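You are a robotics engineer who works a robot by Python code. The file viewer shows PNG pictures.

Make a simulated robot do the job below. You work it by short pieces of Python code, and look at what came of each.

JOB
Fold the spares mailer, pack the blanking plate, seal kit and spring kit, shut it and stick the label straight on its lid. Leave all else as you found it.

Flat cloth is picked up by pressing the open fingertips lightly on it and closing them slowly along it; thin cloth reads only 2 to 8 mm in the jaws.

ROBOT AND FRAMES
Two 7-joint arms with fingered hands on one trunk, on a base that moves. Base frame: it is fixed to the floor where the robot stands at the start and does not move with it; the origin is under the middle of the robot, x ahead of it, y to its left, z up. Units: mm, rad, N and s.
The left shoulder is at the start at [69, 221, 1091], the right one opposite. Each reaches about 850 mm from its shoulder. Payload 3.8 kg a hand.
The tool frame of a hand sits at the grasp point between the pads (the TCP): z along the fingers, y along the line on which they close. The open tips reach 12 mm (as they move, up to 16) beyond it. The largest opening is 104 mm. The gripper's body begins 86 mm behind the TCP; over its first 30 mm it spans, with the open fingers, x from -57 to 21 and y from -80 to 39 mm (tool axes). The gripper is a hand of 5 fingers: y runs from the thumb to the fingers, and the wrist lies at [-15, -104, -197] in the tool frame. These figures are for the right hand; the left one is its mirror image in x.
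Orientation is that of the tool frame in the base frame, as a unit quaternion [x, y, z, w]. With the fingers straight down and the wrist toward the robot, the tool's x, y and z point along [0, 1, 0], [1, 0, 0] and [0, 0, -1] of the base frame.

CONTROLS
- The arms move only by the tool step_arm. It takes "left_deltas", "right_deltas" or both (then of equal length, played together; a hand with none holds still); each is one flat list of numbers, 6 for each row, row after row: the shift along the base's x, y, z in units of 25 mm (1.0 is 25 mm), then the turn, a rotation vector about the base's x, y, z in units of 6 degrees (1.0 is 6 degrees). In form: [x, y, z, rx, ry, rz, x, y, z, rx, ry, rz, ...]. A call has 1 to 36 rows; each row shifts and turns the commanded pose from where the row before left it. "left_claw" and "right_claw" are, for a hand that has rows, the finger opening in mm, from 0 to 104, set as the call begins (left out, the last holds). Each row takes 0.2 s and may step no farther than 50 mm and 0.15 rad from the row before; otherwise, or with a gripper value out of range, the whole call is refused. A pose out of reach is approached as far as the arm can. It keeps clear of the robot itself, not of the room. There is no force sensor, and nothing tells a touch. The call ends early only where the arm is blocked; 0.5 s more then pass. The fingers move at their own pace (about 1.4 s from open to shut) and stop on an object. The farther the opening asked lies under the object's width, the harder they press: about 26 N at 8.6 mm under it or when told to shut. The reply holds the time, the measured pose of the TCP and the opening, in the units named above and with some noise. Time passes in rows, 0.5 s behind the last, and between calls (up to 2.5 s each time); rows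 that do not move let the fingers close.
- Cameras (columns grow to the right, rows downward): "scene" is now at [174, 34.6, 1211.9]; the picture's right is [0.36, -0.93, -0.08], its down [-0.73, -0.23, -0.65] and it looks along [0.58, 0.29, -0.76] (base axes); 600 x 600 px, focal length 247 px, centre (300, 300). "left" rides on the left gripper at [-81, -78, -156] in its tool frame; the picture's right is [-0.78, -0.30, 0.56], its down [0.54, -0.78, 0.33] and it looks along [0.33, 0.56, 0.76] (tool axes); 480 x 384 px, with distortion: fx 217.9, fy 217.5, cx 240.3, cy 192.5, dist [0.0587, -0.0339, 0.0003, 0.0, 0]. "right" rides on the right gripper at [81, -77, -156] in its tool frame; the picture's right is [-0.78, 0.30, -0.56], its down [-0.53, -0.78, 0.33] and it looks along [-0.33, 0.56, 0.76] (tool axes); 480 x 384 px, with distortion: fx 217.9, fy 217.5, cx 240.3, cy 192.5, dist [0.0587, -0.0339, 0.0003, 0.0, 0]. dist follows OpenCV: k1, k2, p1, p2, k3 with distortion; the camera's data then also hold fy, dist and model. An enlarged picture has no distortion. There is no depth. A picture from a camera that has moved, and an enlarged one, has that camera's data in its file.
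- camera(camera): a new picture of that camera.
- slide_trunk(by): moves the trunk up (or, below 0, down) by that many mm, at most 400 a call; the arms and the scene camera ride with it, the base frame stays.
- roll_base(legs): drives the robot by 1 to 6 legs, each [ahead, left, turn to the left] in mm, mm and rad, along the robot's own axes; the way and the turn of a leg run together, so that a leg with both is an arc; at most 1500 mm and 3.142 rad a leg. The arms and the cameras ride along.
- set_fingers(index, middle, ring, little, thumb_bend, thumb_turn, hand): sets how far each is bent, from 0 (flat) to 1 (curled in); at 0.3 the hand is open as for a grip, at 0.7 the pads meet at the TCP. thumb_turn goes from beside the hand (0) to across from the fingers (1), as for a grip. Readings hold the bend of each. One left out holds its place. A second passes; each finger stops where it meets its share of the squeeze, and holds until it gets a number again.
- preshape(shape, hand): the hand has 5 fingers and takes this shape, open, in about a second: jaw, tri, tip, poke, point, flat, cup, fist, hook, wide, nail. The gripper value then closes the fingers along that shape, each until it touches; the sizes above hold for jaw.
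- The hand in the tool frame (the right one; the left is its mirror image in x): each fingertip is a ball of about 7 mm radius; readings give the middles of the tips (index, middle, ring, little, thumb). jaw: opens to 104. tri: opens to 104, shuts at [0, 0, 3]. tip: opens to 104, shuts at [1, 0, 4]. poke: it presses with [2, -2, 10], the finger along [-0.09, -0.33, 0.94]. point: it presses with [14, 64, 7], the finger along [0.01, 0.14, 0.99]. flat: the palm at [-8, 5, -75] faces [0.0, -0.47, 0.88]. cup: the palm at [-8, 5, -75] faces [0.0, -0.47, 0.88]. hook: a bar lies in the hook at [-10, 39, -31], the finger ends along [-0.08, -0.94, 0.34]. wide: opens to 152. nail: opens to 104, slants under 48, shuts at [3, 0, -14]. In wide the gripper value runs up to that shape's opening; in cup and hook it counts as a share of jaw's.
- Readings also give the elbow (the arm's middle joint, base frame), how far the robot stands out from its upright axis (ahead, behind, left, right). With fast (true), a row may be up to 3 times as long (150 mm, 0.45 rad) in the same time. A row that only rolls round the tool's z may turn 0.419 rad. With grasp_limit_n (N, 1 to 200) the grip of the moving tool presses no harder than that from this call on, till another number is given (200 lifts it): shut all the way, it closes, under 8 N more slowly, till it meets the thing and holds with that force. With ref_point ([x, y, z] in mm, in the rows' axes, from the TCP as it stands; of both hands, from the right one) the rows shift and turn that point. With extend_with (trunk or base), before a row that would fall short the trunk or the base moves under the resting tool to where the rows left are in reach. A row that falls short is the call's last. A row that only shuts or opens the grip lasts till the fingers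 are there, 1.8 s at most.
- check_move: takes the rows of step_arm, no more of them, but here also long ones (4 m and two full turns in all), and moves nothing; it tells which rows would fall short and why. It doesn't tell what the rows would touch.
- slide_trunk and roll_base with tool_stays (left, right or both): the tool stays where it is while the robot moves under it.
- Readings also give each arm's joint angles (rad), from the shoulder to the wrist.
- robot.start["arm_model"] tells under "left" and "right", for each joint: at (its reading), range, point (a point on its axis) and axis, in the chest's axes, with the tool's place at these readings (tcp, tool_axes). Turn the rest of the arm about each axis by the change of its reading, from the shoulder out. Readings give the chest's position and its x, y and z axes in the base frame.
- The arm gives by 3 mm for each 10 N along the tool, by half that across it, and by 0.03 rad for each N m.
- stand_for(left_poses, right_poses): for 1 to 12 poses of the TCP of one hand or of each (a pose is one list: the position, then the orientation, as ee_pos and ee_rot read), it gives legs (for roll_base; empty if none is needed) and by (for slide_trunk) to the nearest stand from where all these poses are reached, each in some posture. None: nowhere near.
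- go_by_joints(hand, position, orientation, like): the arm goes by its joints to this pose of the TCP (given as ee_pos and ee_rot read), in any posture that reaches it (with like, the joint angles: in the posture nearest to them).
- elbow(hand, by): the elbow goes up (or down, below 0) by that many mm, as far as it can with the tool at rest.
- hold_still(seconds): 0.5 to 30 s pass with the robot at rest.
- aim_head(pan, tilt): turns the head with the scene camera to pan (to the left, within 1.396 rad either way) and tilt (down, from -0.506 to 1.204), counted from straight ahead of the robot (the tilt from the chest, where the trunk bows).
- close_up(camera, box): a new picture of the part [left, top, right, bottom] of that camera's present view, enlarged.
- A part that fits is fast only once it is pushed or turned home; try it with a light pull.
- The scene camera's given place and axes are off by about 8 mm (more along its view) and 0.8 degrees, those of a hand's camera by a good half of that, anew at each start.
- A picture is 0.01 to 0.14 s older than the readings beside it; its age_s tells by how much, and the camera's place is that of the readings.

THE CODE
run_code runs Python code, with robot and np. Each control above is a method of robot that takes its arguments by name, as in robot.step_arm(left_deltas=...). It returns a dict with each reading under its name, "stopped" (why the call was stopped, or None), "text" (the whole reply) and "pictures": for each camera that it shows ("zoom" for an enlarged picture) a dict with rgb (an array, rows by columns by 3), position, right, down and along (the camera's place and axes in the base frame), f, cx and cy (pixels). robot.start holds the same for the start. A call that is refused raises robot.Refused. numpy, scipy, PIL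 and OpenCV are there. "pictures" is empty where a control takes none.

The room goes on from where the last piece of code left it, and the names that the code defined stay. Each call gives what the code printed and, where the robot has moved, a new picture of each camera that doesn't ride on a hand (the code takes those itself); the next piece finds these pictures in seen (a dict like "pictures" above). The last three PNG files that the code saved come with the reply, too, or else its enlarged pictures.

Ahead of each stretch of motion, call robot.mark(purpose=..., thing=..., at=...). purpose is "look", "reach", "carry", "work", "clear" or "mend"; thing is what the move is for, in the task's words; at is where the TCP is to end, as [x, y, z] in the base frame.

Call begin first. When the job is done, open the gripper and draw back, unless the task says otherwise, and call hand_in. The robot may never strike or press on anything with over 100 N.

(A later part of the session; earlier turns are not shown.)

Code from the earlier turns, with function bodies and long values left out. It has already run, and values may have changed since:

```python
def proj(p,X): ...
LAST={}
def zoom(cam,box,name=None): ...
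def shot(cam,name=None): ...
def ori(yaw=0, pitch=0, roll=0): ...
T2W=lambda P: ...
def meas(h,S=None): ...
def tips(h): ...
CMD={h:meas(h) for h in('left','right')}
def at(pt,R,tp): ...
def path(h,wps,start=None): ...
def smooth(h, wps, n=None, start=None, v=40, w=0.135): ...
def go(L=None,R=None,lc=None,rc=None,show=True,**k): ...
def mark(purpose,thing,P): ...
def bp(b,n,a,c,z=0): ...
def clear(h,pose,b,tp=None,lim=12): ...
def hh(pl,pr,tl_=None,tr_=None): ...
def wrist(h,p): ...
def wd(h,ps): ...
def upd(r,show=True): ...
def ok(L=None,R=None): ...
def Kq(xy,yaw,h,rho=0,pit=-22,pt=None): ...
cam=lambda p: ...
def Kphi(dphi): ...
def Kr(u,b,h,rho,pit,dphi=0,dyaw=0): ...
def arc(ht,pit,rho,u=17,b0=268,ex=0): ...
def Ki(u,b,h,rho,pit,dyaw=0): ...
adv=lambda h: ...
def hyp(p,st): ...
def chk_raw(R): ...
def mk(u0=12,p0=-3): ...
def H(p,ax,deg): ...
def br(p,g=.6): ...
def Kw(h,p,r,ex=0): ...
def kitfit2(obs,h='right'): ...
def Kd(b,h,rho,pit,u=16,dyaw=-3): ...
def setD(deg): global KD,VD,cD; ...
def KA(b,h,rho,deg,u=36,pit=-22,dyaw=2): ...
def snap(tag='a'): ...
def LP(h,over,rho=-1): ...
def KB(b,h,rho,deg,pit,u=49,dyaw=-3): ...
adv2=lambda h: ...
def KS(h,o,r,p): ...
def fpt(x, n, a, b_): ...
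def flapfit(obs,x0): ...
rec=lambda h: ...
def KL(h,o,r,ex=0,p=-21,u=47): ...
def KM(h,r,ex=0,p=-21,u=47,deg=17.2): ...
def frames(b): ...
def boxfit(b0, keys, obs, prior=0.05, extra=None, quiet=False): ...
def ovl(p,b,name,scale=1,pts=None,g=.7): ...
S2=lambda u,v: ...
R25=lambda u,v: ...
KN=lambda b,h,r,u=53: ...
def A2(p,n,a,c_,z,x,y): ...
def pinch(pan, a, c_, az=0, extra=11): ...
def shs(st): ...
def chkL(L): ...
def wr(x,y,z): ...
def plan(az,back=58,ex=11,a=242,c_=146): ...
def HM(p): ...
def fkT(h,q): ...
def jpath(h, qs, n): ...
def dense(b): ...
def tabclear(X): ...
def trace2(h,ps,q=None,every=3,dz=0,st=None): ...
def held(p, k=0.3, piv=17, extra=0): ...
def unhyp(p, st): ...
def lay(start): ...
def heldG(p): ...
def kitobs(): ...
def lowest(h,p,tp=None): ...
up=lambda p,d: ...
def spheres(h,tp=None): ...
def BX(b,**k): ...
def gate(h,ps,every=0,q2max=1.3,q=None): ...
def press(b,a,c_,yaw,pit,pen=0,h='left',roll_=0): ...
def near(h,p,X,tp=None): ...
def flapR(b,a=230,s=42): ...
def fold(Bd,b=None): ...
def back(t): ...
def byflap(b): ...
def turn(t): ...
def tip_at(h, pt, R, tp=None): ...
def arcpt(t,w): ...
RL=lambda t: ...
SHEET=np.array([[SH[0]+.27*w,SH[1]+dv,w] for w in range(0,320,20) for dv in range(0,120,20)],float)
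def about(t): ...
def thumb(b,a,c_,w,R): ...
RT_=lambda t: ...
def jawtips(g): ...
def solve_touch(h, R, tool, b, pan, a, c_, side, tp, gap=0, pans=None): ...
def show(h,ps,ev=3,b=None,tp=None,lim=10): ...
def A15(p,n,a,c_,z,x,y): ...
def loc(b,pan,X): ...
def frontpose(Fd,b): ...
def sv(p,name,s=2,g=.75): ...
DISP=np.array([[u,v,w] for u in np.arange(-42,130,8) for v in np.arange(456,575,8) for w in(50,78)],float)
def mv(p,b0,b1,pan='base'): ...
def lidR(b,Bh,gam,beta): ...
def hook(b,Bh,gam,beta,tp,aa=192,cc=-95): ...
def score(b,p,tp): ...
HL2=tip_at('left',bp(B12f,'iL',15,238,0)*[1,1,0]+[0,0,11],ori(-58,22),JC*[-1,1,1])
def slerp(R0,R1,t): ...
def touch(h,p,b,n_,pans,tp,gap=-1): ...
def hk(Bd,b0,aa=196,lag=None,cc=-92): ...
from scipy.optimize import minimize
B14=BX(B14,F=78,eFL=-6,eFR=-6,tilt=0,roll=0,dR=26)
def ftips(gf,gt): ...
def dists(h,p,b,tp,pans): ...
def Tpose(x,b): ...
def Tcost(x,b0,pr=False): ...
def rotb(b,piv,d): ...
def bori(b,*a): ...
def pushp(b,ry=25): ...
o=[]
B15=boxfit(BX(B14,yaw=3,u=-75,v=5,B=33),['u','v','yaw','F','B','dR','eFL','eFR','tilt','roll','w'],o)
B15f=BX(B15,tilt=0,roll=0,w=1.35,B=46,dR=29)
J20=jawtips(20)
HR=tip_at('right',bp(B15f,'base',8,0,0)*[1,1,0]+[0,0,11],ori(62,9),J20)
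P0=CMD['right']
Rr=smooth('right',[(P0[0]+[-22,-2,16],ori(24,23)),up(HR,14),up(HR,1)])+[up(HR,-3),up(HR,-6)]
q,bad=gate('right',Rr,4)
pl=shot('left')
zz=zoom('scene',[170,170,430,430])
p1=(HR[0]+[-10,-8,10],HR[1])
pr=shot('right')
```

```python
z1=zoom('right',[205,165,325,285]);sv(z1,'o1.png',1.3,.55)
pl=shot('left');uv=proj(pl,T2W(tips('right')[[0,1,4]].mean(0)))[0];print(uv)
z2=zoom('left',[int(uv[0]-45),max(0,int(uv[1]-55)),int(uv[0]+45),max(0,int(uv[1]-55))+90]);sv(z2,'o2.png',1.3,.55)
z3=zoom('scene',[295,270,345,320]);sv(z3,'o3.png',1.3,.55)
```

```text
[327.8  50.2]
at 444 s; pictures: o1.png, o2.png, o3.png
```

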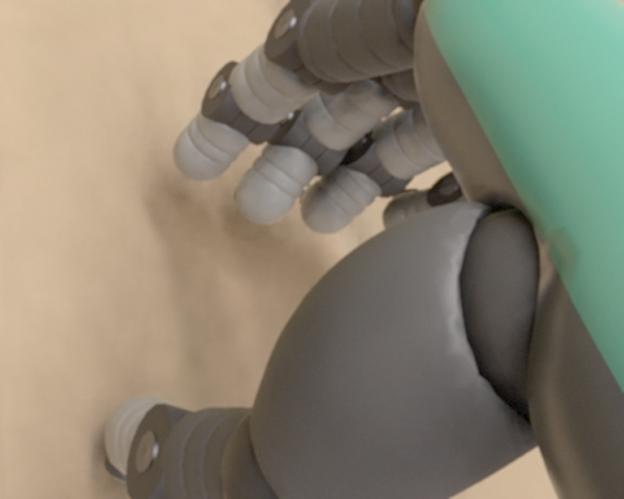

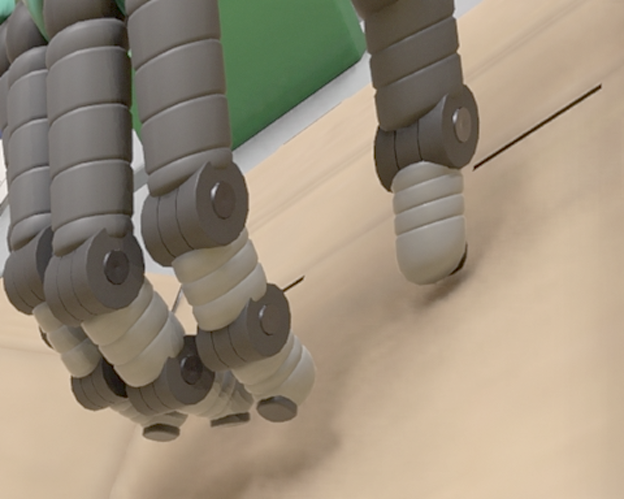

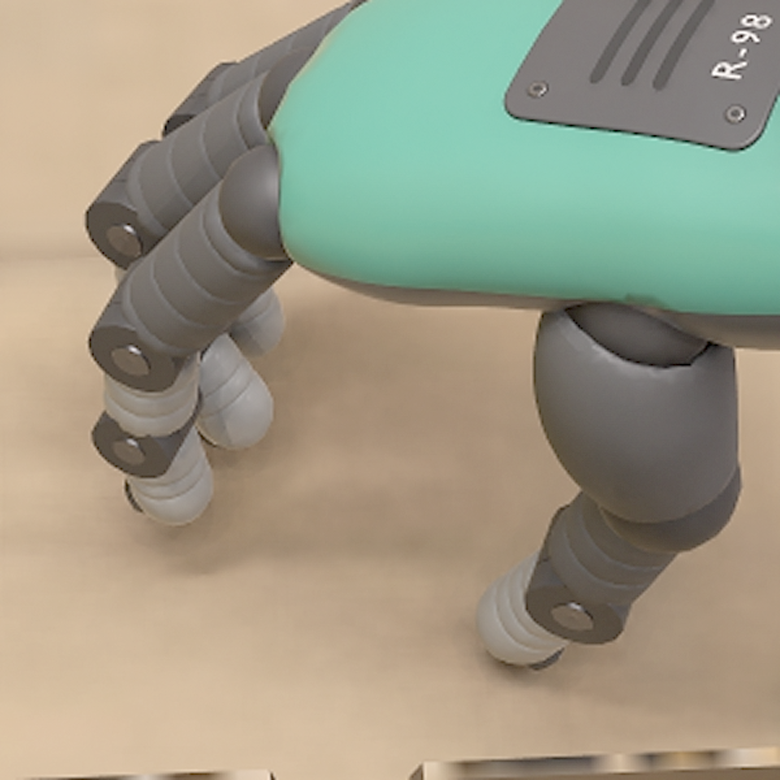

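```python
B15f=BX(B15f,B=42.5)
def kpose(x,b,tp,cI):
    R=bori(b,*x[:3]);return at(bp(b,'B',76+x[3],cI,x[4]),R,tp[0]*[-1,1,1])
def Kcost(x,b0,tp,cI,xr,pr=False):
    b=BX(b0,eBL=x[5]);p=kpose(x,b,tp,cI)
    n,X,r,D=dists('left',p,b,tp,['B','lid','dL','eBL','eFL','F'])
    th=np.array([k.startswith('th') for k in n]);fi=np.array([k.startswith(('index','middle','ring','little')) for k in n])
    c={'table':np.min(X[:,2]-r)-2,'lid':D['lid'].min(),'dL':D['dL'].min()+2,'eFL':D['eFL'].min(),'F':D['F'].min(),'earT':D['eBL'][th].min(),'ear':D['eBL'].min()+5,'B':D['B'].min()+5}
    pen=sum(max(0,5-v)**2 for v in c.values())
    E=loc(b,'eBL',X[fi]);ins=(E[:,1]>118)&(E[:,1]<186)&(E[:,0]<146);pen+=np.sum(np.maximum(0,E[ins,2]+5)**2)*.2
    if pr: print(np.round(x),{k:round(float(v)) for k,v in c.items()},'thumb',loc(b,'base',X[n=='thumbtip'])[0].round(),'wrist',wrist('left',p).round(),wd('left',[p]))
    return pen+np.sum(((x-xr)*[.06,.06,.06,.1,.3,.03])**2)
J86=jawtips(86);KX={}
xr=np.array([14,11,-41,38,-9,58.])
for Bd,cI,er in[(80,104,58),(68,104,55),(56,104,50),(45,104,45),(43,130,25),(42.5,160,0)]:
    x0=xr.copy();xr=xr.copy();xr[5]=er;xr[4]=-9 if Bd>50 else -11
    s=minimize(Kcost,x0,args=(BX(B15f,B=Bd),J86,cI,xr),bounds=[(-60,60),(-50,50),(-100,0),(20,64),(-25,-7),(0,80)],method='L-BFGS-B',options=dict(eps=.2,maxiter=50))
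    print(Bd,cI,round(s.fun,1),end=' ');Kcost(s.x,BX(B15f,B=Bd),J86,cI,xr,True);KX[Bd]=(s.x,cI);xr=s.x
```

```text
80 104 0.3 [ 12.   9. -45.  37. -11.  58.] {'table': 5, 'lid': 14, 'dL': 8, 'eFL': 25, 'F': 54, 'earT': 21, 'ear': 5, 'B': 5} thumb [-5. 87. 16.] wrist [-197.  212.  137.] [464.]
68 104 0.7 [  7.   2. -45.  41. -10.  57.] {'table': 5, 'lid': 12, 'dL': 5, 'eFL': 59, 'F': 69, 'earT': 18, 'ear': 5, 'B': 5} thumb [ 0. 97. 27.] wrist [-164.  234.  158.] [478.]
56 104 4.2 [  9.  -0. -50.  51. -12.  57.] {'table': 4, 'lid': 9, 'dL': 4, 'eFL': 62, 'F': 83, 'earT': 16, 'ear': 4, 'B': 4} thumb [14. 92. 33.] wrist [-154.  238.  151.] [490.]
45 104 4.6 [ 26. -29. -47.  57. -11.  57.] {'table': 5, 'lid': 8, 'dL': 5, 'eFL': 111, 'F': 119, 'earT': 28, 'ear': 5, 'B': 5} thumb [41. 69. 79.] wrist [-102.  212.  216.] [506.]
43 130 0.1 [ 26. -30. -43.  58. -11.  25.] {'table': 5, 'lid': 22, 'dL': 17, 'eFL': 125, 'F': 124, 'earT': 57, 'ear': 12, 'B': 15} thumb [43. 96. 79.] wrist [-90. 235. 225.] [513.]
42.5 160 0.1 [ 23. -32. -43.  58. -11.   1.] {'table': 5, 'lid': 48, 'dL': 35, 'eFL': 127, 'F': 127, 'earT': 73, 'ear': 5, 'B': 42} thumb [ 45. 130.  82.] wrist [-80. 274. 227.] [522.]
at 444 s; pictures: none, as the robot has not moved
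```

```python
def T2pose(x,b,tp,th): return at(bp(b,'base',th[0],th[1],8.7),bori(b,*x[:3]),tp[4]*[-1,1,1])
def T2cost(x,b0,tp,th,pr=False):
    b=BX(b0,eBL=x[3]);p=T2pose(x,b,tp,th)
    n,X,r,D=dists('left',p,b,tp,['base','B','lid','dL','eBL','eFL','F'])
    I=loc(b,'B',X[n=='indextip'])[0];Mi=loc(b,'B',X[n=='middletip'])[0]
    t_=np.array([k.startswith('th') for k in n]);fi=np.array([k.startswith(('index','middle','ring','little')) for k in n])
    c={'table':np.min((X[:,2]-r)[~t_])-2,'lid':D['lid'].min(),'dL':D['dL'].min()+2,'eFL':D['eFL'].min(),'F':D['F'].min(),'earT':D['eBL'][t_].min(),'ear':D['eBL'].min()+5,'B':D['B'][fi].min()+6}
    pen=sum(max(0,5-v)**2 for v in c.values())+(D['B'][fi].min()+1)**2+(I[1]-103)**2*.3+max(0,I[2]+6)**2
    E=loc(b,'eBL',X[fi]);ins=(E[:,1]>118)&(E[:,1]<186)&(E[:,0]<146);pen+=np.sum(np.maximum(0,E[ins,2]+5)**2)*.2
    ax=p[1]@(tp[4]*[-1,1,1]-[-3,-27,-96]);ths=np.degrees(np.arcsin(-ax[2]/np.linalg.norm(ax)))
    if pr: print(np.round(x),{k:round(float(v)) for k,v in c.items()},'index',I.round(),'mid',Mi.round(),'steep',round(ths))
    return pen-.15*ths
for g,th in[(82,(-6,86)),(86,(-10,86)),(76,(0,90)),(90,(-14,82))]:
    print(g,th)
    for Bd in(75,88):
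        s=minimize(T2cost,[14,12,-43,58],args=(BX(B15f,B=Bd),jawtips(g),th),bounds=[(-30,60),(-20,50),(-80,0),(30,100)],method='L-BFGS-B',options=dict(eps=.2,maxiter=40));print('  ',Bd,round(s.fun,1),end=' ');T2cost(s.x,BX(B15f,B=Bd),jawtips(g),th,True)
```

```text
82 (-6, 86)
   75 81.1 [ 16.   6. -29.  61.] {'table': 0, 'lid': 14, 'dL': 11, 'eFL': 33, 'F': 40, 'earT': 31, 'ear': 0, 'B': 1} index [100. 107.  -6.] mid [ 91. 121.  -6.] steep 62
   88 -7.0 [ 13.  13. -42.  58.] {'table': 5, 'lid': 13, 'dL': 5, 'eFL': 13, 'F': 41, 'earT': 23, 'ear': 5, 'B': 6} index [109. 103.  -9.] mid [ 98. 115. -10.] steep 51
86 (-10, 86)
   75 166.1 [ 13.  12. -44.  58.] {'table': 4, 'lid': 16, 'dL': 15, 'eFL': 14, 'F': 45, 'earT': 32, 'ear': -3, 'B': -2} index [110. 102.  -2.] mid [ 98. 114.  -5.] steep 48
   88 -7.0 [ 13.  12. -43.  58.] {'table': 5, 'lid': 14, 'dL': 6, 'eFL': 14, 'F': 43, 'earT': 23, 'ear': 4, 'B': 5} index [109. 103. -10.] mid [ 97. 115. -10.] steep 50
76 (0, 90)
   75 88.4 [ 14.   9. -43.  58.] {'table': -1, 'lid': 20, 'dL': 17, 'eFL': 19, 'F': 48, 'earT': 25, 'ear': 0, 'B': 1} index [105. 107.  -5.] mid [ 93. 119.  -7.] steep 50
   88 -6.6 [ 12.  16. -45.  58.] {'table': 9, 'lid': 13, 'dL': 5, 'eFL': 10, 'F': 47, 'earT': 19, 'ear': 5, 'B': 6} index [113. 103.  -8.] mid [101. 115. -10.] steep 47
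90 (-14, 82)
   75 200.8 [ 14.  12. -43.  58.] {'table': 6, 'lid': 15, 'dL': 16, 'eFL': 10, 'F': 38, 'earT': 37, 'ear': -4, 'B': -2} index [111. 102.  -1.] mid [100. 114.  -4.] steep 50
   88 -3.2 [ 15.  11. -43.  58.] {'table': 4, 'lid': 15, 'dL': 9, 'eFL': 10, 'F': 38, 'earT': 27, 'ear': 4, 'B': 5} index [108. 104.  -9.] mid [ 96. 116.  -9.] steep 49
at 444 s; pictures: none, as the robot has not moved
```

```python
J100=jawtips(100);JT=ftips(82,100)
s=minimize(T2cost,[13,13,-42,58],args=(BX(B15f,B=88),JT,(-14,85)),bounds=[(-30,60),(-20,50),(-80,0),(30,100)],method='L-BFGS-B',options=dict(eps=.2,maxiter=40));T2cost(s.x,BX(B15f,B=88),JT,(-14,85),True);xT=s.x
TL=T2pose(xT,B15f,JT,(-14,85))
for Bd in(70,73,76,79): print(Bd,clear('left',TL,BX(B15f,B=Bd,eBL=52),J100,8))
KX={};xr=np.r_[xT[:3],38,-9,55.]
for Bd,cI,er in[(66,104,55),(55,104,50),(44,104,45),(43,130,25),(42.5,165,0)]:
    x0=xr.copy();xr=xr.copy();xr[5]=er;xr[4]=-9 if Bd>50 else -12
    s=minimize(Kcost,x0,args=(BX(B15f,B=Bd),J100,cI,xr),bounds=[(-60,60),(-50,50),(-100,0),(20,64),(-25,-7),(0,80)],method='L-BFGS-B',options=dict(eps=.2,maxiter=50))
    print(Bd,cI,round(s.fun,1),end=' ');Kcost(s.x,BX(B15f,B=Bd),J100,cI,xr,True);KX[Bd]=(kpose(s.x,BX(B15f,B=Bd),J100,cI),s.x);xr=s.x
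```

```text
[ 13.  14. -46.  58.] {'table': 9, 'lid': 13, 'dL': 5, 'eFL': 11, 'F': 45, 'earT': 23, 'ear': 5, 'B': 6} index [114. 103.  -9.] mid [102. 115. -10.] steep 47
70 {'base': ('thumbtip', -0.0), 'B': ('index', -8.3), 'eBL': ('index', -8.9), 'table': ('thumbtip', 2.5)}
73 {'base': ('thumbtip', -0.0), 'B': ('index', -7.2), 'eBL': ('index', -8.0), 'table': ('thumbtip', 2.5)}
76 {'base': ('thumbtip', -0.0), 'B': ('index', -6.1), 'dL': ('index', 7.7), 'eBL': ('index', -6.1), 'table': ('thumbtip', 2.5)}
79 {'base': ('thumbtip', -0.0), 'B': ('index', -3.4), 'dL': ('index', 6.5), 'eBL': ('index', -3.4), 'table': ('thumbtip', 2.5)}
66 104 2.4 [  7.  -4. -46.  44. -12.  51.] {'table': 5, 'lid': 12, 'dL': 6, 'eFL': 64, 'F': 63, 'earT': 27, 'ear': 5, 'B': 5} thumb [-10.  95.  39.] wrist [-156.  238.  169.] [478.]
55 104 1.9 [  9. -22. -51.  51. -10.  51.] {'table': 5, 'lid': 10, 'dL': 5, 'eFL': 88, 'F': 86, 'earT': 29, 'ear': 5, 'B': 5} thumb [ 5. 92. 74.] wrist [-111.  251.  198.] [504.]
44 104 2.3 [ 20. -39. -49.  56. -10.  50.] {'table': 5, 'lid': 9, 'dL': 5, 'eFL': 126, 'F': 121, 'earT': 36, 'ear': 5, 'B': 5} thumb [ 35.  78. 101.] wrist [-71. 241. 225.] [531.]
43 130 0.1 [ 20. -41. -47.  57. -12.  24.] {'table': 5, 'lid': 22, 'dL': 19, 'eFL': 127, 'F': 126, 'earT': 59, 'ear': 13, 'B': 15} thumb [ 40. 105. 104.] wrist [-57. 267. 230.] [542.]
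42.5 165 0.0 [ 19. -43. -46.  57. -12.   0.] {'table': 5, 'lid': 53, 'dL': 38, 'eFL': 131, 'F': 131, 'earT': 88, 'ear': 5, 'B': 47} thumb [ 43. 141. 105.] wrist [-51. 303. 233.] [549.]
at 444 s; pictures: none, as the robot has not moved
```

```python
J56=jawtips(56)
HR=tip_at('right',bp(B15f,'base',2,-2,0)*[1,1,0]+[0,0,10],ori(62,0),J56)
print(clear('right',HR,BX(B15f,B=90),J56,30),(J56@HR[1].T+HR[0]).round())
Rr=path('right',[up(HR,2)])+[up(HR,-3),up(HR,-6),up(HR,-8)]
cb=frames(B15f)['base'][:3,1]
K0=(KX[42.5][0][0]+cb*50+[0,0,18],KX[42.5][0][1])
Lp=smooth('left',[(HL2[0]+[-4,4,45],HL2[1]),(HL2[0]+[10,5,75],slerp(HL2[1],K0[1],.45)),K0])
for i,p in enumerate(Lp):
    if i%2==0 or i==len(Lp)-1: print(i,p[0].round(),clear('left',p,B15f,J100,25),near('left',p,DISP,J100),near('left',p,SHEET,J100),hh(p,HR,J100,J56))
Lh=smooth('left',[KX[k][0] for k in(42.5,43,44,55,66)]+[TL],start=K0)
q,bad=gate('left',Lp+Lh,5);assert not bad
print(min(hh(p,HR,J100,J56)[2] for p in Lh))
q,bad=gate('right',Rr);ok(Lp+Lh,Rr)
```

```text
{'base': ('middletip', 0.1), 'B': ('little', 8.6), 'lid': ('little', 9.1), 'table': ('middletip', 2.7)} [[-69.  21.  11.]
 [-54.  13.  10.]
 [-39.   6.  14.]
 [-26.  -2.  30.]
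 [-97. -45.  12.]]
0 [-42. 258.  56.] {} ('wrist', 98.4) ('littletip', 154.0) ('indextip', 'index', 165)
2 [-41. 259.  76.] {} ('palm', 113.1) ('little', 143.3) ('indextip', 'index', 177)
4 [-36. 260.  87.] {} ('palm', 117.1) ('little', 127.5) ('indextip', 'index', 190)
6 [-31. 260.  91.] {} ('palm', 117.3) ('little', 114.0) ('indextip', 'index', 203)
8 [-26. 259.  92.] {} ('palm', 112.1) ('little', 107.2) ('indextip', 'index', 213)
10 [-20. 250.  91.] {} ('palm', 108.4) ('ring', 106.4) ('thumbtip', 'index', 204)
12 [-14. 237.  90.] {} ('palm', 112.6) ('ring', 108.8) ('thumbtip', 'index', 184)
14 [ -8. 219.  88.] {} ('palm', 125.1) ('index', 113.1) ('thumbtip', 'index', 163)
15 [ -4. 209.  86.] {'eBL': ('indextip', 22.7), 'table': ('ringtip', 25.0)} ('palm', 133.5) ('index', 114.8) ('thumbtip', 'index', 153)
   0 [  45.   70.  -36.  136.  167. -101. -116.] elbow [-448.  432.  216.] wd [520.]
   5 [  55.   76.  -43.  140.  151. -100.  -33.] elbow [-435.  444.  236.] wd [512.]
   10 [  67.   72.  -52.  131.  136. -110.   40.] elbow [-410.  433.  245.] wd [528.]
   15 [  77.   60.  -58.  119.  127. -125.  108.] elbow [-379.  402.  246.] wd [547.]
   20 [ 63.  53. -68. 141. 106. -92. 114.] elbow [-400.  382.  211.] wd [510.]
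   25 [ 30.  54. -63. 165.  37. -49. 119.] elbow [-475.  387.  171.] wd [464.]
   26 [ 19.  45. -55. 166.  12. -42. 123.] elbow [-500.  364.  152.] wd [462.]
left end q [ 19.  45. -55. 166.  12. -42. 123.] bad []
39
right end q [ 118.   61. -158.  145.  144.  -65.  -32.] bad []
check 27 rows: every row is in reach
left fingertips at the last pose, as now bent (base frame): [[605.0, 39.0, 882.0], [598.0, 50.0, 871.0], [593.0, 63.0, 861.0], [583.0, 81.0, 859.0], [597.0, 44.0, 879.0]]
right fingertips at the last pose, as now bent (base frame): [[595.0, -39.0, 849.0], [611.0, -42.0, 849.0], [628.0, -44.0, 853.0], [643.0, -45.0, 865.0], [589.0, -108.0, 848.0]]
at 444 s; pictures: scene
```

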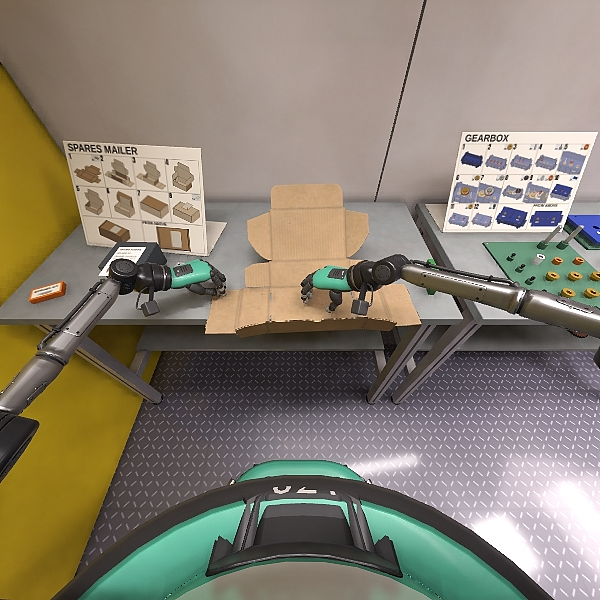

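```python
mark('reach','spares mailer, back wall',K0[0])
L0=CMD['left']
go([L0]*3+[up(HL2,12)],Rr)
Lp=smooth('left',[(HL2[0]+[-4,4,48],HL2[1]),(HL2[0]+[10,5,75],slerp(HL2[1],K0[1],.45)),K0])
go(Lp,None,lc=100)
r=robot.set_fingers(index=.22,middle=.22,ring=.22,little=.22,hand='left');upd(r,False)
print(LAST['left_fingertips'],LAST['left_bend']);print(tips('right').round(1))
pl=shot('left');ovl(pl,B15f,'o2.png',2,tips('left'))
zz=zoom('scene',[170,170,430,430]);ovl(zz,B15f,'o1.png',1.5,tips('left'))
```

```text
t 446.0 stopped None
  left [-36.6 253.2  32.8] [-58.2  22.6   0.4] err [ 1.9 -1.7  4. ] grip 0.0 elbow [-442.  417.  208.] q [  47   64  -36  126  167 -100 -124]
  right [-78.  -11.2  15.7] [61.4  0.4  0.3] err [2.3 1.8 9.7] grip 58.0 elbow [-334. -333.  309.] q [ 118   61 -156  145  144  -66  -31]
t 449.6 stopped None
  left [ -2.1 207.1  91.1] [ 23.2 -42.4 -45. ] err [ 2.2 -2.1  4.8] grip 96.2 elbow [-379.  396.  245.] q [  78   58  -57  118  125 -126  108]
  right [-77.4 -11.2  14.5] [61.6  0.6  0.2] err [2.9 1.8 8.5] grip 55.4 elbow [-334. -332.  306.] q [ 118   61 -156  144  144  -66  -32]
[[-6.2, 68.6, -1.2], [11.4, 71.8, 1.0], [27.3, 71.4, -3.8], [45.5, 62.0, -23.0], [0.1, -58.0, 2.3]] [0.23, 0.22, 0.22, 0.23, 0.34, 0.97]
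[[-66.8  20.9  10.5]
 [-50.9  13.3  12.6]
 [-35.4   6.3  14.5]
 [-21.6  -0.1  27. ]
 [-97.2 -42.5  10.7]]
at 450 s; pictures: scene, o2.png, o1.png
```

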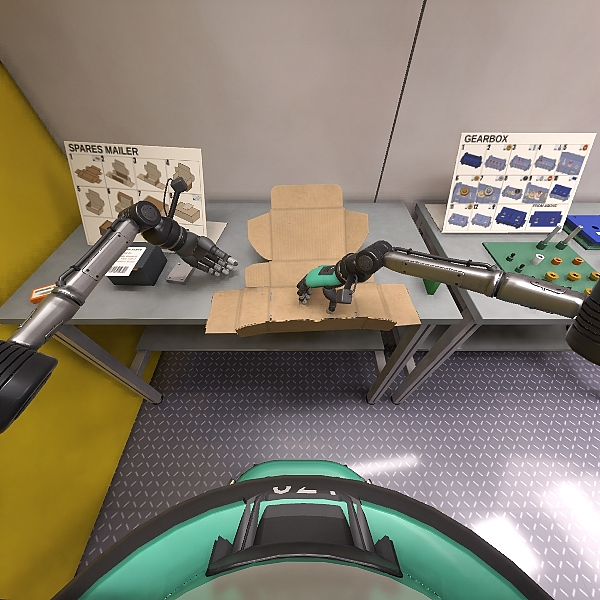

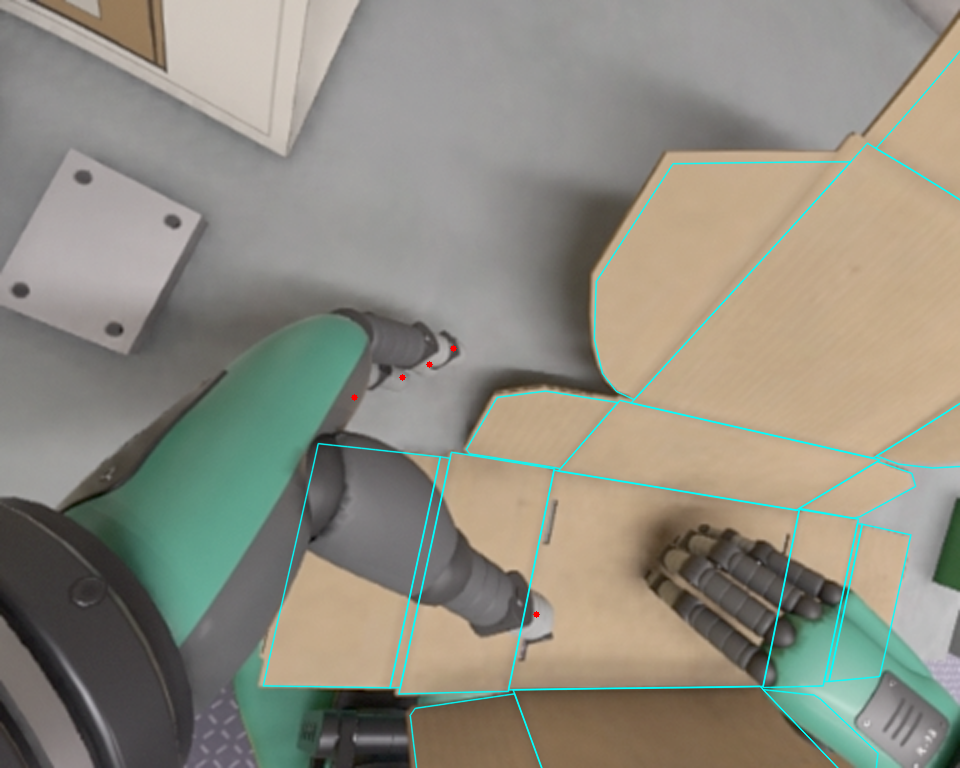

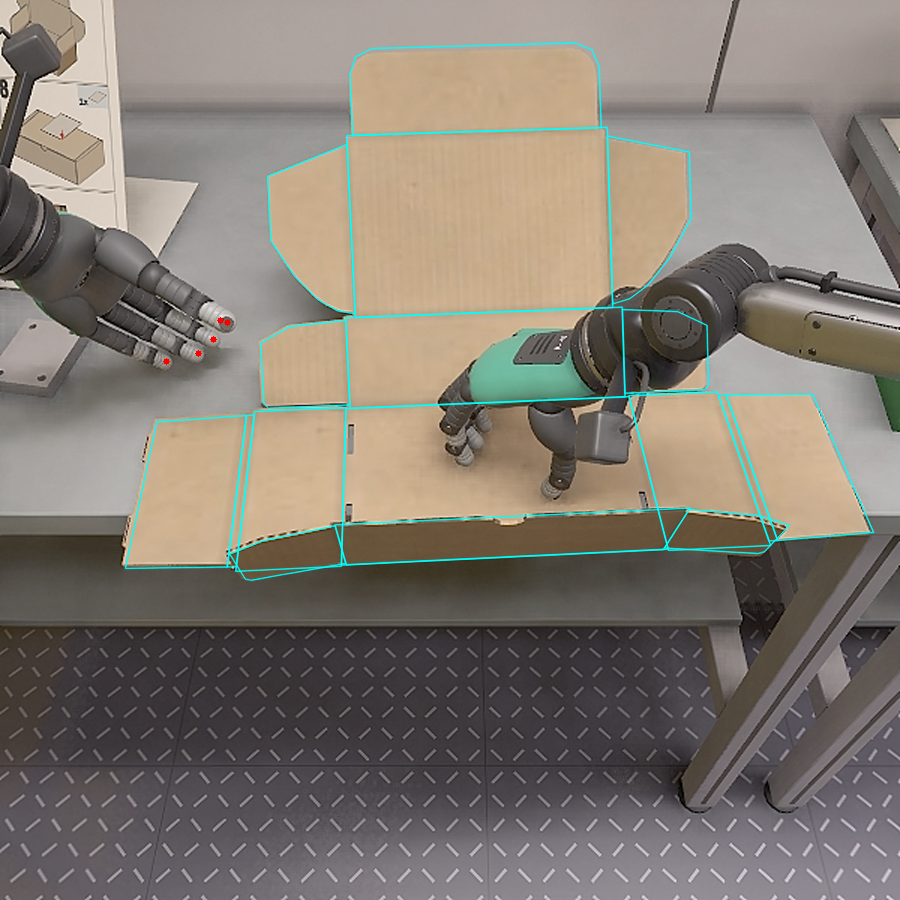

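```python
JL=np.array([[6.2,70.5,-1.5],[-11.4,71.8,1],[-27.3,71.4,-3.8],[-45.5,63,-23],[0,-58,2.3]])
for Bd in(66,70,73,76): print(Bd,clear('left',TL,BX(B15f,B=Bd,eBL=45),JL,8))
KX={};xr=np.r_[xT[:3],42,-9,50.]
for Bd,cI,er in[(63,102,50),(53,102,45),(43,102,42),(42,130,25),(41.5,165,0)]:
    x0=xr.copy();xr=xr.copy();xr[5]=er;xr[4]=-9 if Bd>50 else -12
    s=minimize(Kcost,x0,args=(BX(B15f,B=Bd),JL,cI,xr),bounds=[(-60,60),(-50,50),(-100,0),(20,64),(-25,-7),(0,80)],method='L-BFGS-B',options=dict(eps=.2,maxiter=50))
    print(Bd,cI,round(s.fun,1),end=' ');Kcost(s.x,BX(B15f,B=Bd),JL,cI,xr,True);KX[Bd]=(kpose(s.x,BX(B15f,B=Bd),JL,cI),s.x);xr=s.x
print(TL[0],[(k,v[0][0].round()) for k,v in KX.items()])
```

```text
66 {'base': ('thumbtip', -0.2), 'B': ('index', -5.3), 'dL': ('index', 7.6), 'eBL': ('middle', -10.5), 'table': ('thumbtip', 2.4)}
70 {'base': ('thumbtip', -0.2), 'B': ('index', -1.9), 'dL': ('index', 5.5), 'eBL': ('middle', -8.6), 'table': ('thumbtip', 2.4)}
73 {'base': ('thumbtip', -0.2), 'B': ('index', -0.4), 'dL': ('index', 4.9), 'eBL': ('middle', -6.1), 'table': ('thumbtip', 2.4)}
76 {'base': ('thumbtip', -0.2), 'B': ('index', 2.0), 'dL': ('index', 3.9), 'eBL': ('middle', -4.0), 'table': ('thumbtip', 2.4)}
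63 102 5.1 [  1. -13. -52.  49. -13.  62.] {'table': 5, 'lid': 10, 'dL': 5, 'eFL': 62, 'F': 61, 'earT': 26, 'ear': 5, 'B': 5} thumb [-17. 101.  60.] wrist [-132.  263.  178.] [498.]
53 102 2.3 [ -0. -35. -59.  52. -10.  56.] {'table': 5, 'lid': 9, 'dL': 5, 'eFL': 94, 'F': 93, 'earT': 32, 'ear': 5, 'B': 5} thumb [  6. 102. 104.] wrist [-73. 280. 204.] [541.]
43 102 1.6 [  4. -50. -63.  58. -11.  55.] {'table': 5, 'lid': 8, 'dL': 5, 'eFL': 133, 'F': 131, 'earT': 36, 'ear': 6, 'B': 6} thumb [ 38.  94. 126.] wrist [-40. 282. 212.] [568.]
42 130 0.1 [  4. -50. -61.  60. -12.  25.] {'table': 5, 'lid': 21, 'dL': 18, 'eFL': 134, 'F': 133, 'earT': 61, 'ear': 13, 'B': 15} thumb [ 41. 123. 125.] wrist [-33. 308. 216.] [575.]
41.5 165 0.0 [  4. -50. -61.  62. -12.   0.] {'table': 5, 'lid': 52, 'dL': 35, 'eFL': 140, 'F': 141, 'earT': 95, 'ear': 5, 'B': 47} thumb [ 42. 158. 125.] wrist [-33. 343. 216.] [579.]
[-41.3  99.3  25.6] [(63, array([-42., 104.,  49.])), (53, array([-28., 105.,  73.])), (43, array([ -5., 102.,  83.])), (42, array([ -5., 130.,  83.])), (41.5, array([ -5., 165.,  83.]))]
at 450 s; pictures: none, as the robot has not moved
```

```python
OFL=np.array([-2,1.5,-3.5]);sh=lambda p,d:(p[0]+np.array(d,float),p[1])
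Lh=smooth('left',[sh(KX[41.5][0],OFL+cb*30),sh(KX[41.5][0],OFL),sh(KX[42][0],OFL),sh(KX[43][0],OFL)],n=8)
for p in Lh: print(p[0].round(),clear('left',sh(p,-OFL),BX(B15f,B=41.5),JL,8))
q,bad=gate('left',Lh);assert not bad;ok(Lh,None)
go(Lh,None)
bb=BX(B15f,B=44,eBL=55)
pl=shot('left');ovl(pl,bb,'o2.png',2,tips('left'))
zz=zoom('scene',[170,170,430,430]);ovl(zz,bb,'o1.png',1.5,tips('left'))
pr=shot('right');ovl(pr,bb,'o3.png',2,tips('left'))
```

```text
[ -7. 208.  83.] {}
[ -8. 205.  81.] {}
[ -9. 199.  80.] {'table': ('ringtip', 7.9)}
[ -8. 188.  80.] {'eBL': ('indextip', 4.2), 'table': ('ringtip', 7.0)}
[ -7. 164.  80.] {'eBL': ('middle', -1.3), 'table': ('ringtip', 7.0)}
[ -7. 144.  80.] {'eBL': ('littletip', -7.6), 'table': ('ringtip', 6.9)}
[ -7. 124.  80.] {'B': ('indextip', 4.1), 'eBL': ('little', -9.0), 'table': ('ringtip', 6.8)}
[ -7. 103.  80.] {'B': ('index', -0.5), 'lid': ('index', 6.7), 'dL': ('index', 2.7), 'eBL': ('ring', -9.4), 'table': ('ringtip', 6.8)}
left end q [  77.   38.  -56.  104.  136. -120.  105.] bad []
check 8 rows: every row is in reach
left fingertips at the last pose, as now bent (base frame): [[671.0, 79.0, 886.0], [659.0, 80.0, 872.0], [644.0, 86.0, 864.0], [623.0, 103.0, 866.0], [594.0, 39.0, 977.0]]
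t 452.5 stopped None
  left [ -5.2 101.2  83.9] [  8.7 -49.4 -62.2] err [ 2.3 -2.2  4. ] grip 113.9 elbow [-361.  346.  227.] q [  78   39  -58  106  135 -120  107]
  right [-77.3 -11.   14.5] [61.6  0.6  0.2] err [3.  2.  8.5] grip 55.6 elbow [-334. -332.  306.] q [ 118   61 -156  144  144  -66  -32]
at 453 s; pictures: scene, o2.png, o1.png, o3.png
```

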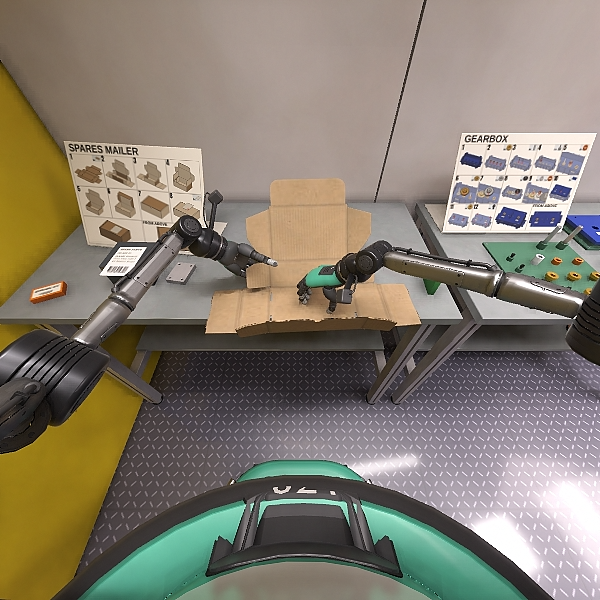

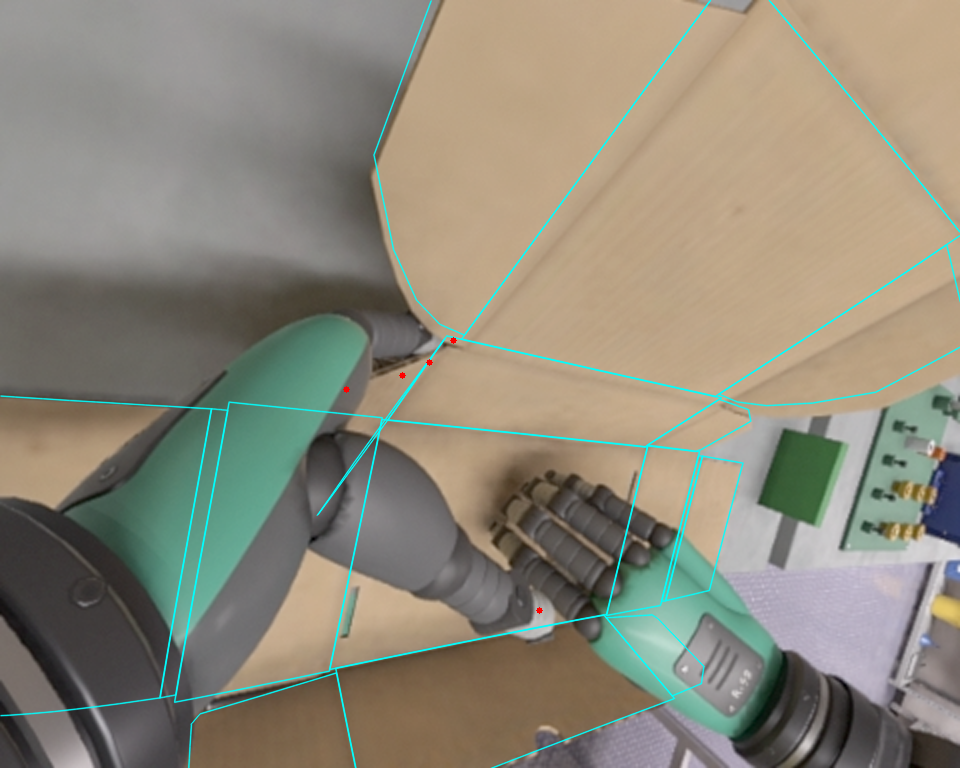

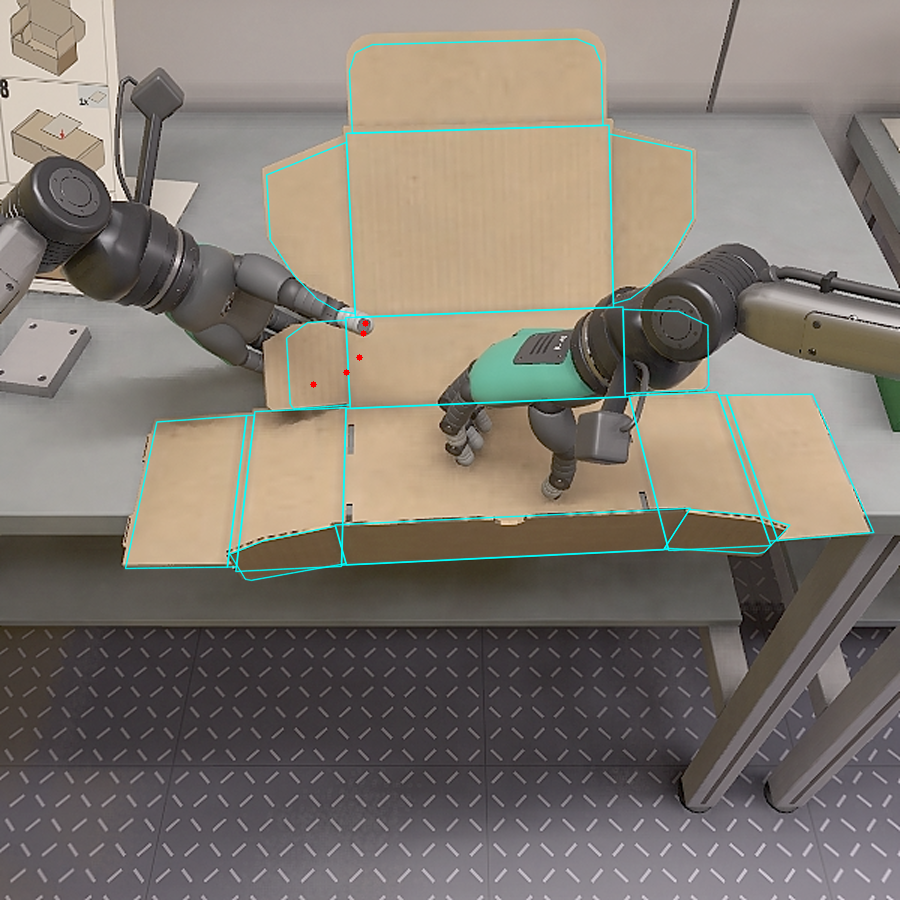

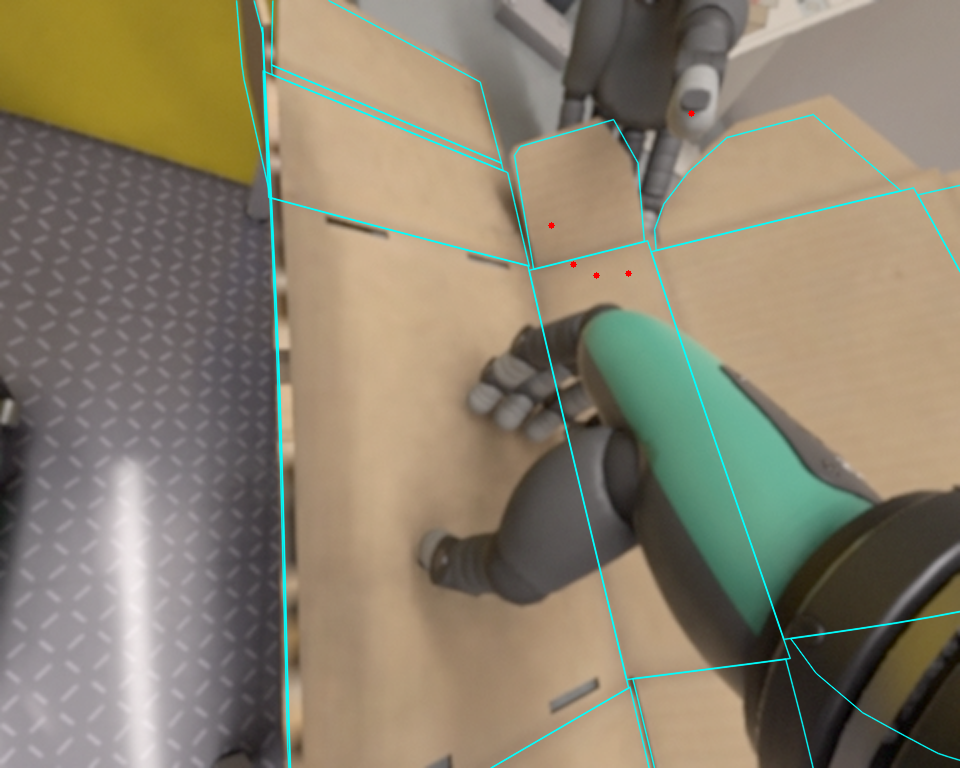

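```python
Lh=smooth('left',[sh(KX[53][0],OFL),sh(KX[63][0],OFL),sh(TL,OFL+[0,0,5])])+[sh(TL,OFL+[0,0,-1]),sh(TL,OFL+[0,0,-5])]
q,bad=gate('left',Lh,4);assert not bad;ok(Lh,None)
print(min(hh(p,meas('right'),JL,None)[2] for p in Lh))
mark('work','spares mailer, back wall',TL[0])
go(Lh,None)
print(LAST['left_fingertips'],LAST['left_bend'],tips('left').round(1))
bb=BX(B15f,B=73,eBL=50)
pl=shot('left');ovl(pl,bb,'o2.png',2,tips('left'))
zz=zoom('scene',[170,170,430,430]);ovl(zz,bb,'o1.png',1.5,tips('left'))
pr=shot('right');ovl(pr,bb,'o3.png',2,tips('left'))
```

```text
0 [  72.   42.  -57.  114.  135. -115.   98.] elbow [-378.  357.  220.] wd [555.]
   4 [ 50.  53. -58. 145. 118. -84.  77.] elbow [-431.  387.  195.] wd [504.]
   8 [ 23.  47. -52. 165.  45. -50. 101.] elbow [-492.  370.  158.] wd [465.]
   11 [ 15.  37. -46. 163.  22. -40. 103.] elbow [-512.  344.  143.] wd [469.]
left end q [ 15.  37. -46. 163.  22. -40. 103.] bad []
check 12 rows: every row is in reach
left fingertips at the last pose, as now bent (base frame): [[649.0, 80.0, 896.0], [648.0, 92.0, 880.0], [640.0, 105.0, 872.0], [617.0, 121.0, 870.0], [549.0, 10.0, 855.0]]
50
t 455.6 stopped None
  left [-41.1 101.   27.7] [ 16.8  15.2 -46.1] err [ 2.2  0.2 10.6] grip 119.0 elbow [-513.  340.  141.] q [ 14  35 -44 166  22 -42 101]
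  right [-77.7 -11.1  14.6] [61.6  0.4  0.2] err [2.5 1.9 8.6] grip 55.6 elbow [-334. -332.  306.] q [ 118   61 -156  144  144  -66  -32]
[[-6.0, 75.1, -4.7], [11.4, 71.8, 1.0], [29.6, 70.8, -3.2], [46.0, 65.3, -24.2], [-2.3, -59.2, 3.2]] [0.17, 0.22, 0.22, 0.19, 0.33, 0.97] [[ 26.6 120.6  54.7]
 [ 25.4 128.6  37.9]
 [ 22.5 144.   27.8]
 [  9.1 167.7  29. ]
 [-94.5  80.8  11.7]]
at 456 s; pictures: scene, o2.png, o1.png, o3.png
```

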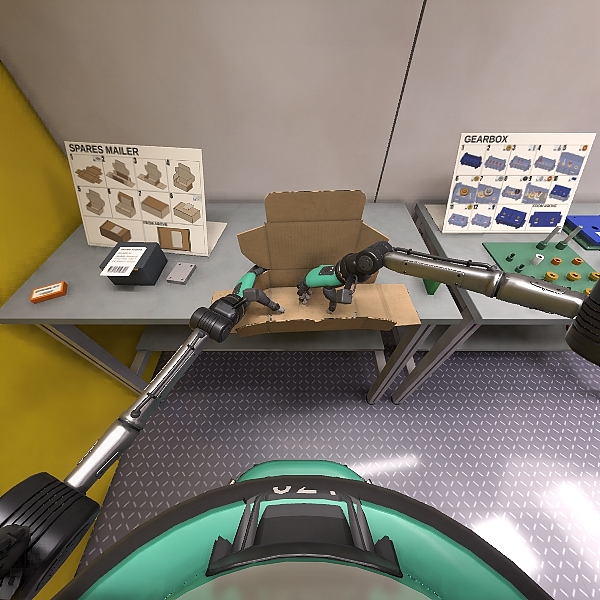

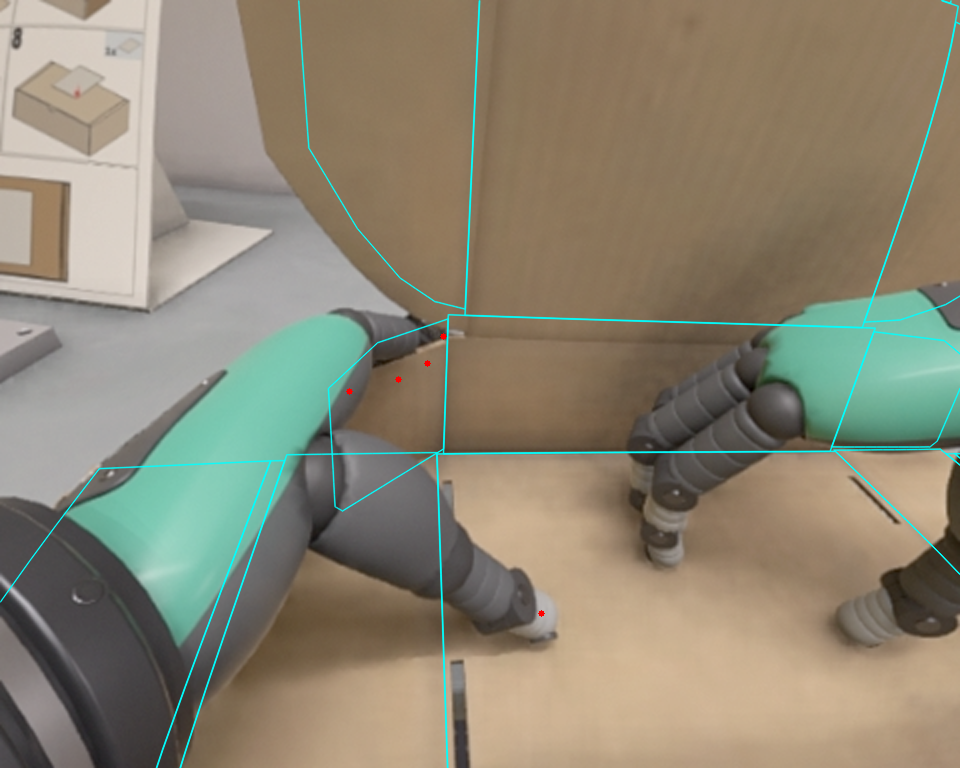

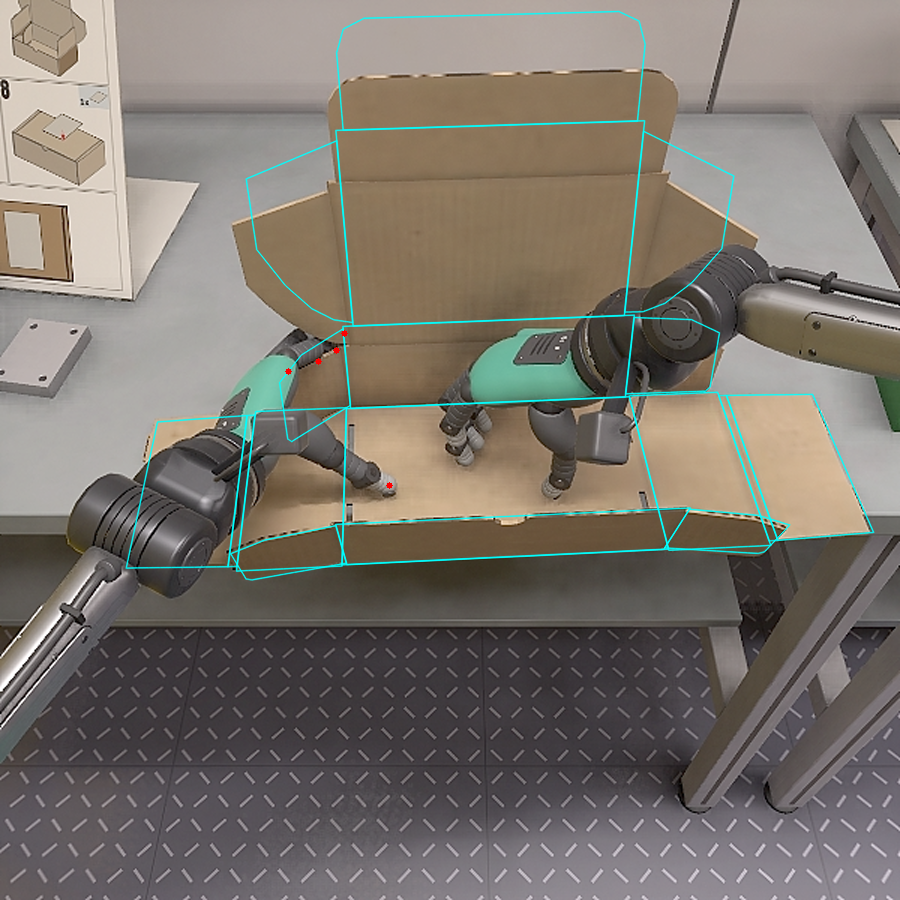

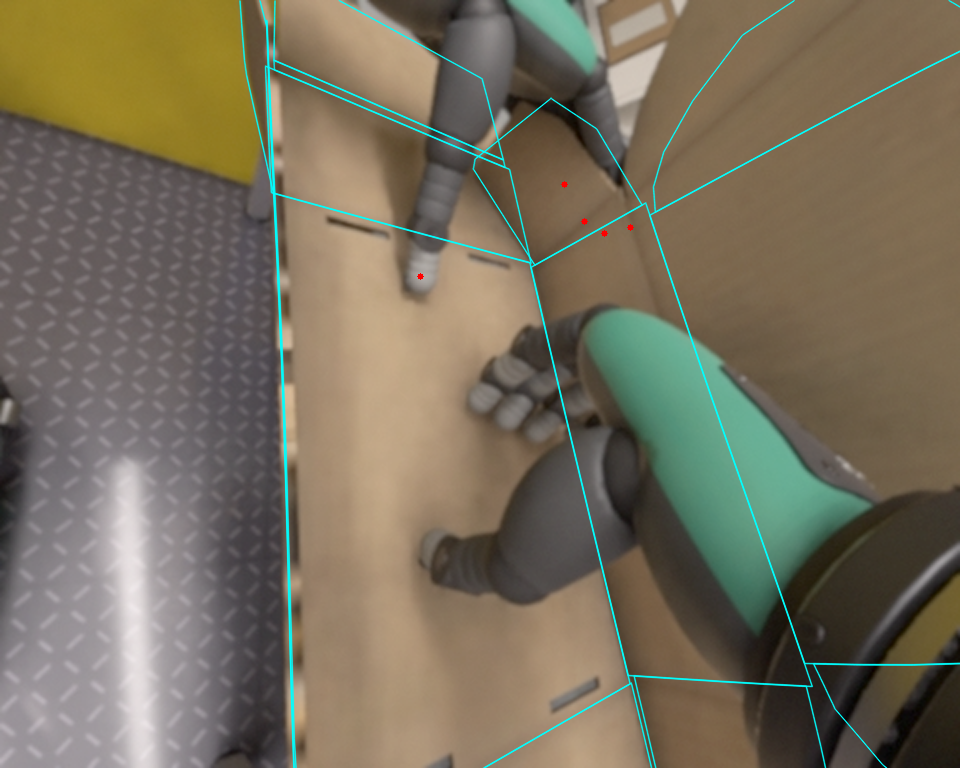

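```python
o=[]
A15(zz,'iL',-70,274,0,123,568);A15(zz,'iR',-70,-274,0,872,533);A15(zz,'iR',70,-274,0,812,395)
A15(zz,'lid',299,107.5,0,328,183);A15(zz,'lid',299,-107.5,0,669,173);A15(zz,'dR',268,-173.5,0,757,237);A15(zz,'dL',268,173.5,0,232,226);A15(zz,'dL',216,173.5,0,244,285)
A15(zz,'F',-151,0,0,510,519);A15(zz,'eFR',-133,-186.5,0,789,526);A15(zz,'eFL',-133,186.5,0,229,552);A15(zz,'F',-151,115.5,0,336,525)
A15(zz,'base',40,112,0,351,438);A15(zz,'lid',151,107.5,0,351,343)
A2(pl,'base',40,-112,0,875,500);A2(pl,'lid',151,107.5,0,465,337);A2(pl,'dL',216,173.5,0,265,152)
A2(pr,'base',40,112,0,489,260);A2(pr,'base',-40,112,0,357,226);A2(pr,'base',40,-112,0,574,695);A2(pr,'eBL',83,186.5,0,481,153)
B16=boxfit(BX(B15f,B=86,eBL=40),['u','v','yaw','F','B','lid','dR','dL','eBL','eFL','eFR'],o)
print(clear('left',meas('left'),B16,None,15));print(loc(B16,'B',tips('left')).round(),loc(B16,'eBL',tips('left')).round())
z1=zoom('left',[150,120,270,240]);sv(z1,'o1.png',1.3,.5)
uv=proj(pr,T2W(bp(B16,'eBL',130,135)))[0];z2=zoom('right',[int(uv[0]-60),int(max(0,uv[1]-60)),int(uv[0]+60),int(max(0,uv[1]-60))+120]);ovl(z2,B16,'o2.png',1.3,None,.5)
ovl(zz,B16,'o3.png',1.5)
```

```text
{'u': -75.7, 'v': -0.2, 'yaw': 3.2, 'F': 77.4, 'B': 91.3, 'lid': 2.8, 'dR': 25.7, 'dL': 0.5, 'eBL': 25.5, 'eFL': -6.3, 'eFR': -6.2}
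res [0.6 0.3 0.7 0.1 0.7 1.5 0.3 2.1 1.3 1.1 0.8 2.2 2.3 0.8 1.5 1.6 2.6 1.2 1.1 2.3 5.1]
{'base': ('thumbtip', 1.6), 'dL': ('index', -2.7), 'eBL': ('ring', -3.6), 'eFL': ('wrist', 9.5), 'table': ('thumbtip', 4.2)}
[[129. 115. -34.]
 [112. 123. -33.]
 [102. 138. -31.]
 [103. 163. -19.]
 [ 88.  82.  90.]] [[129. 100. -31.]
 [112. 108. -33.]
 [102. 123. -38.]
 [103. 150. -37.]
 [ 88. 124.  96.]]
at 456 s; pictures: o1.png, o2.png, o3.png
```

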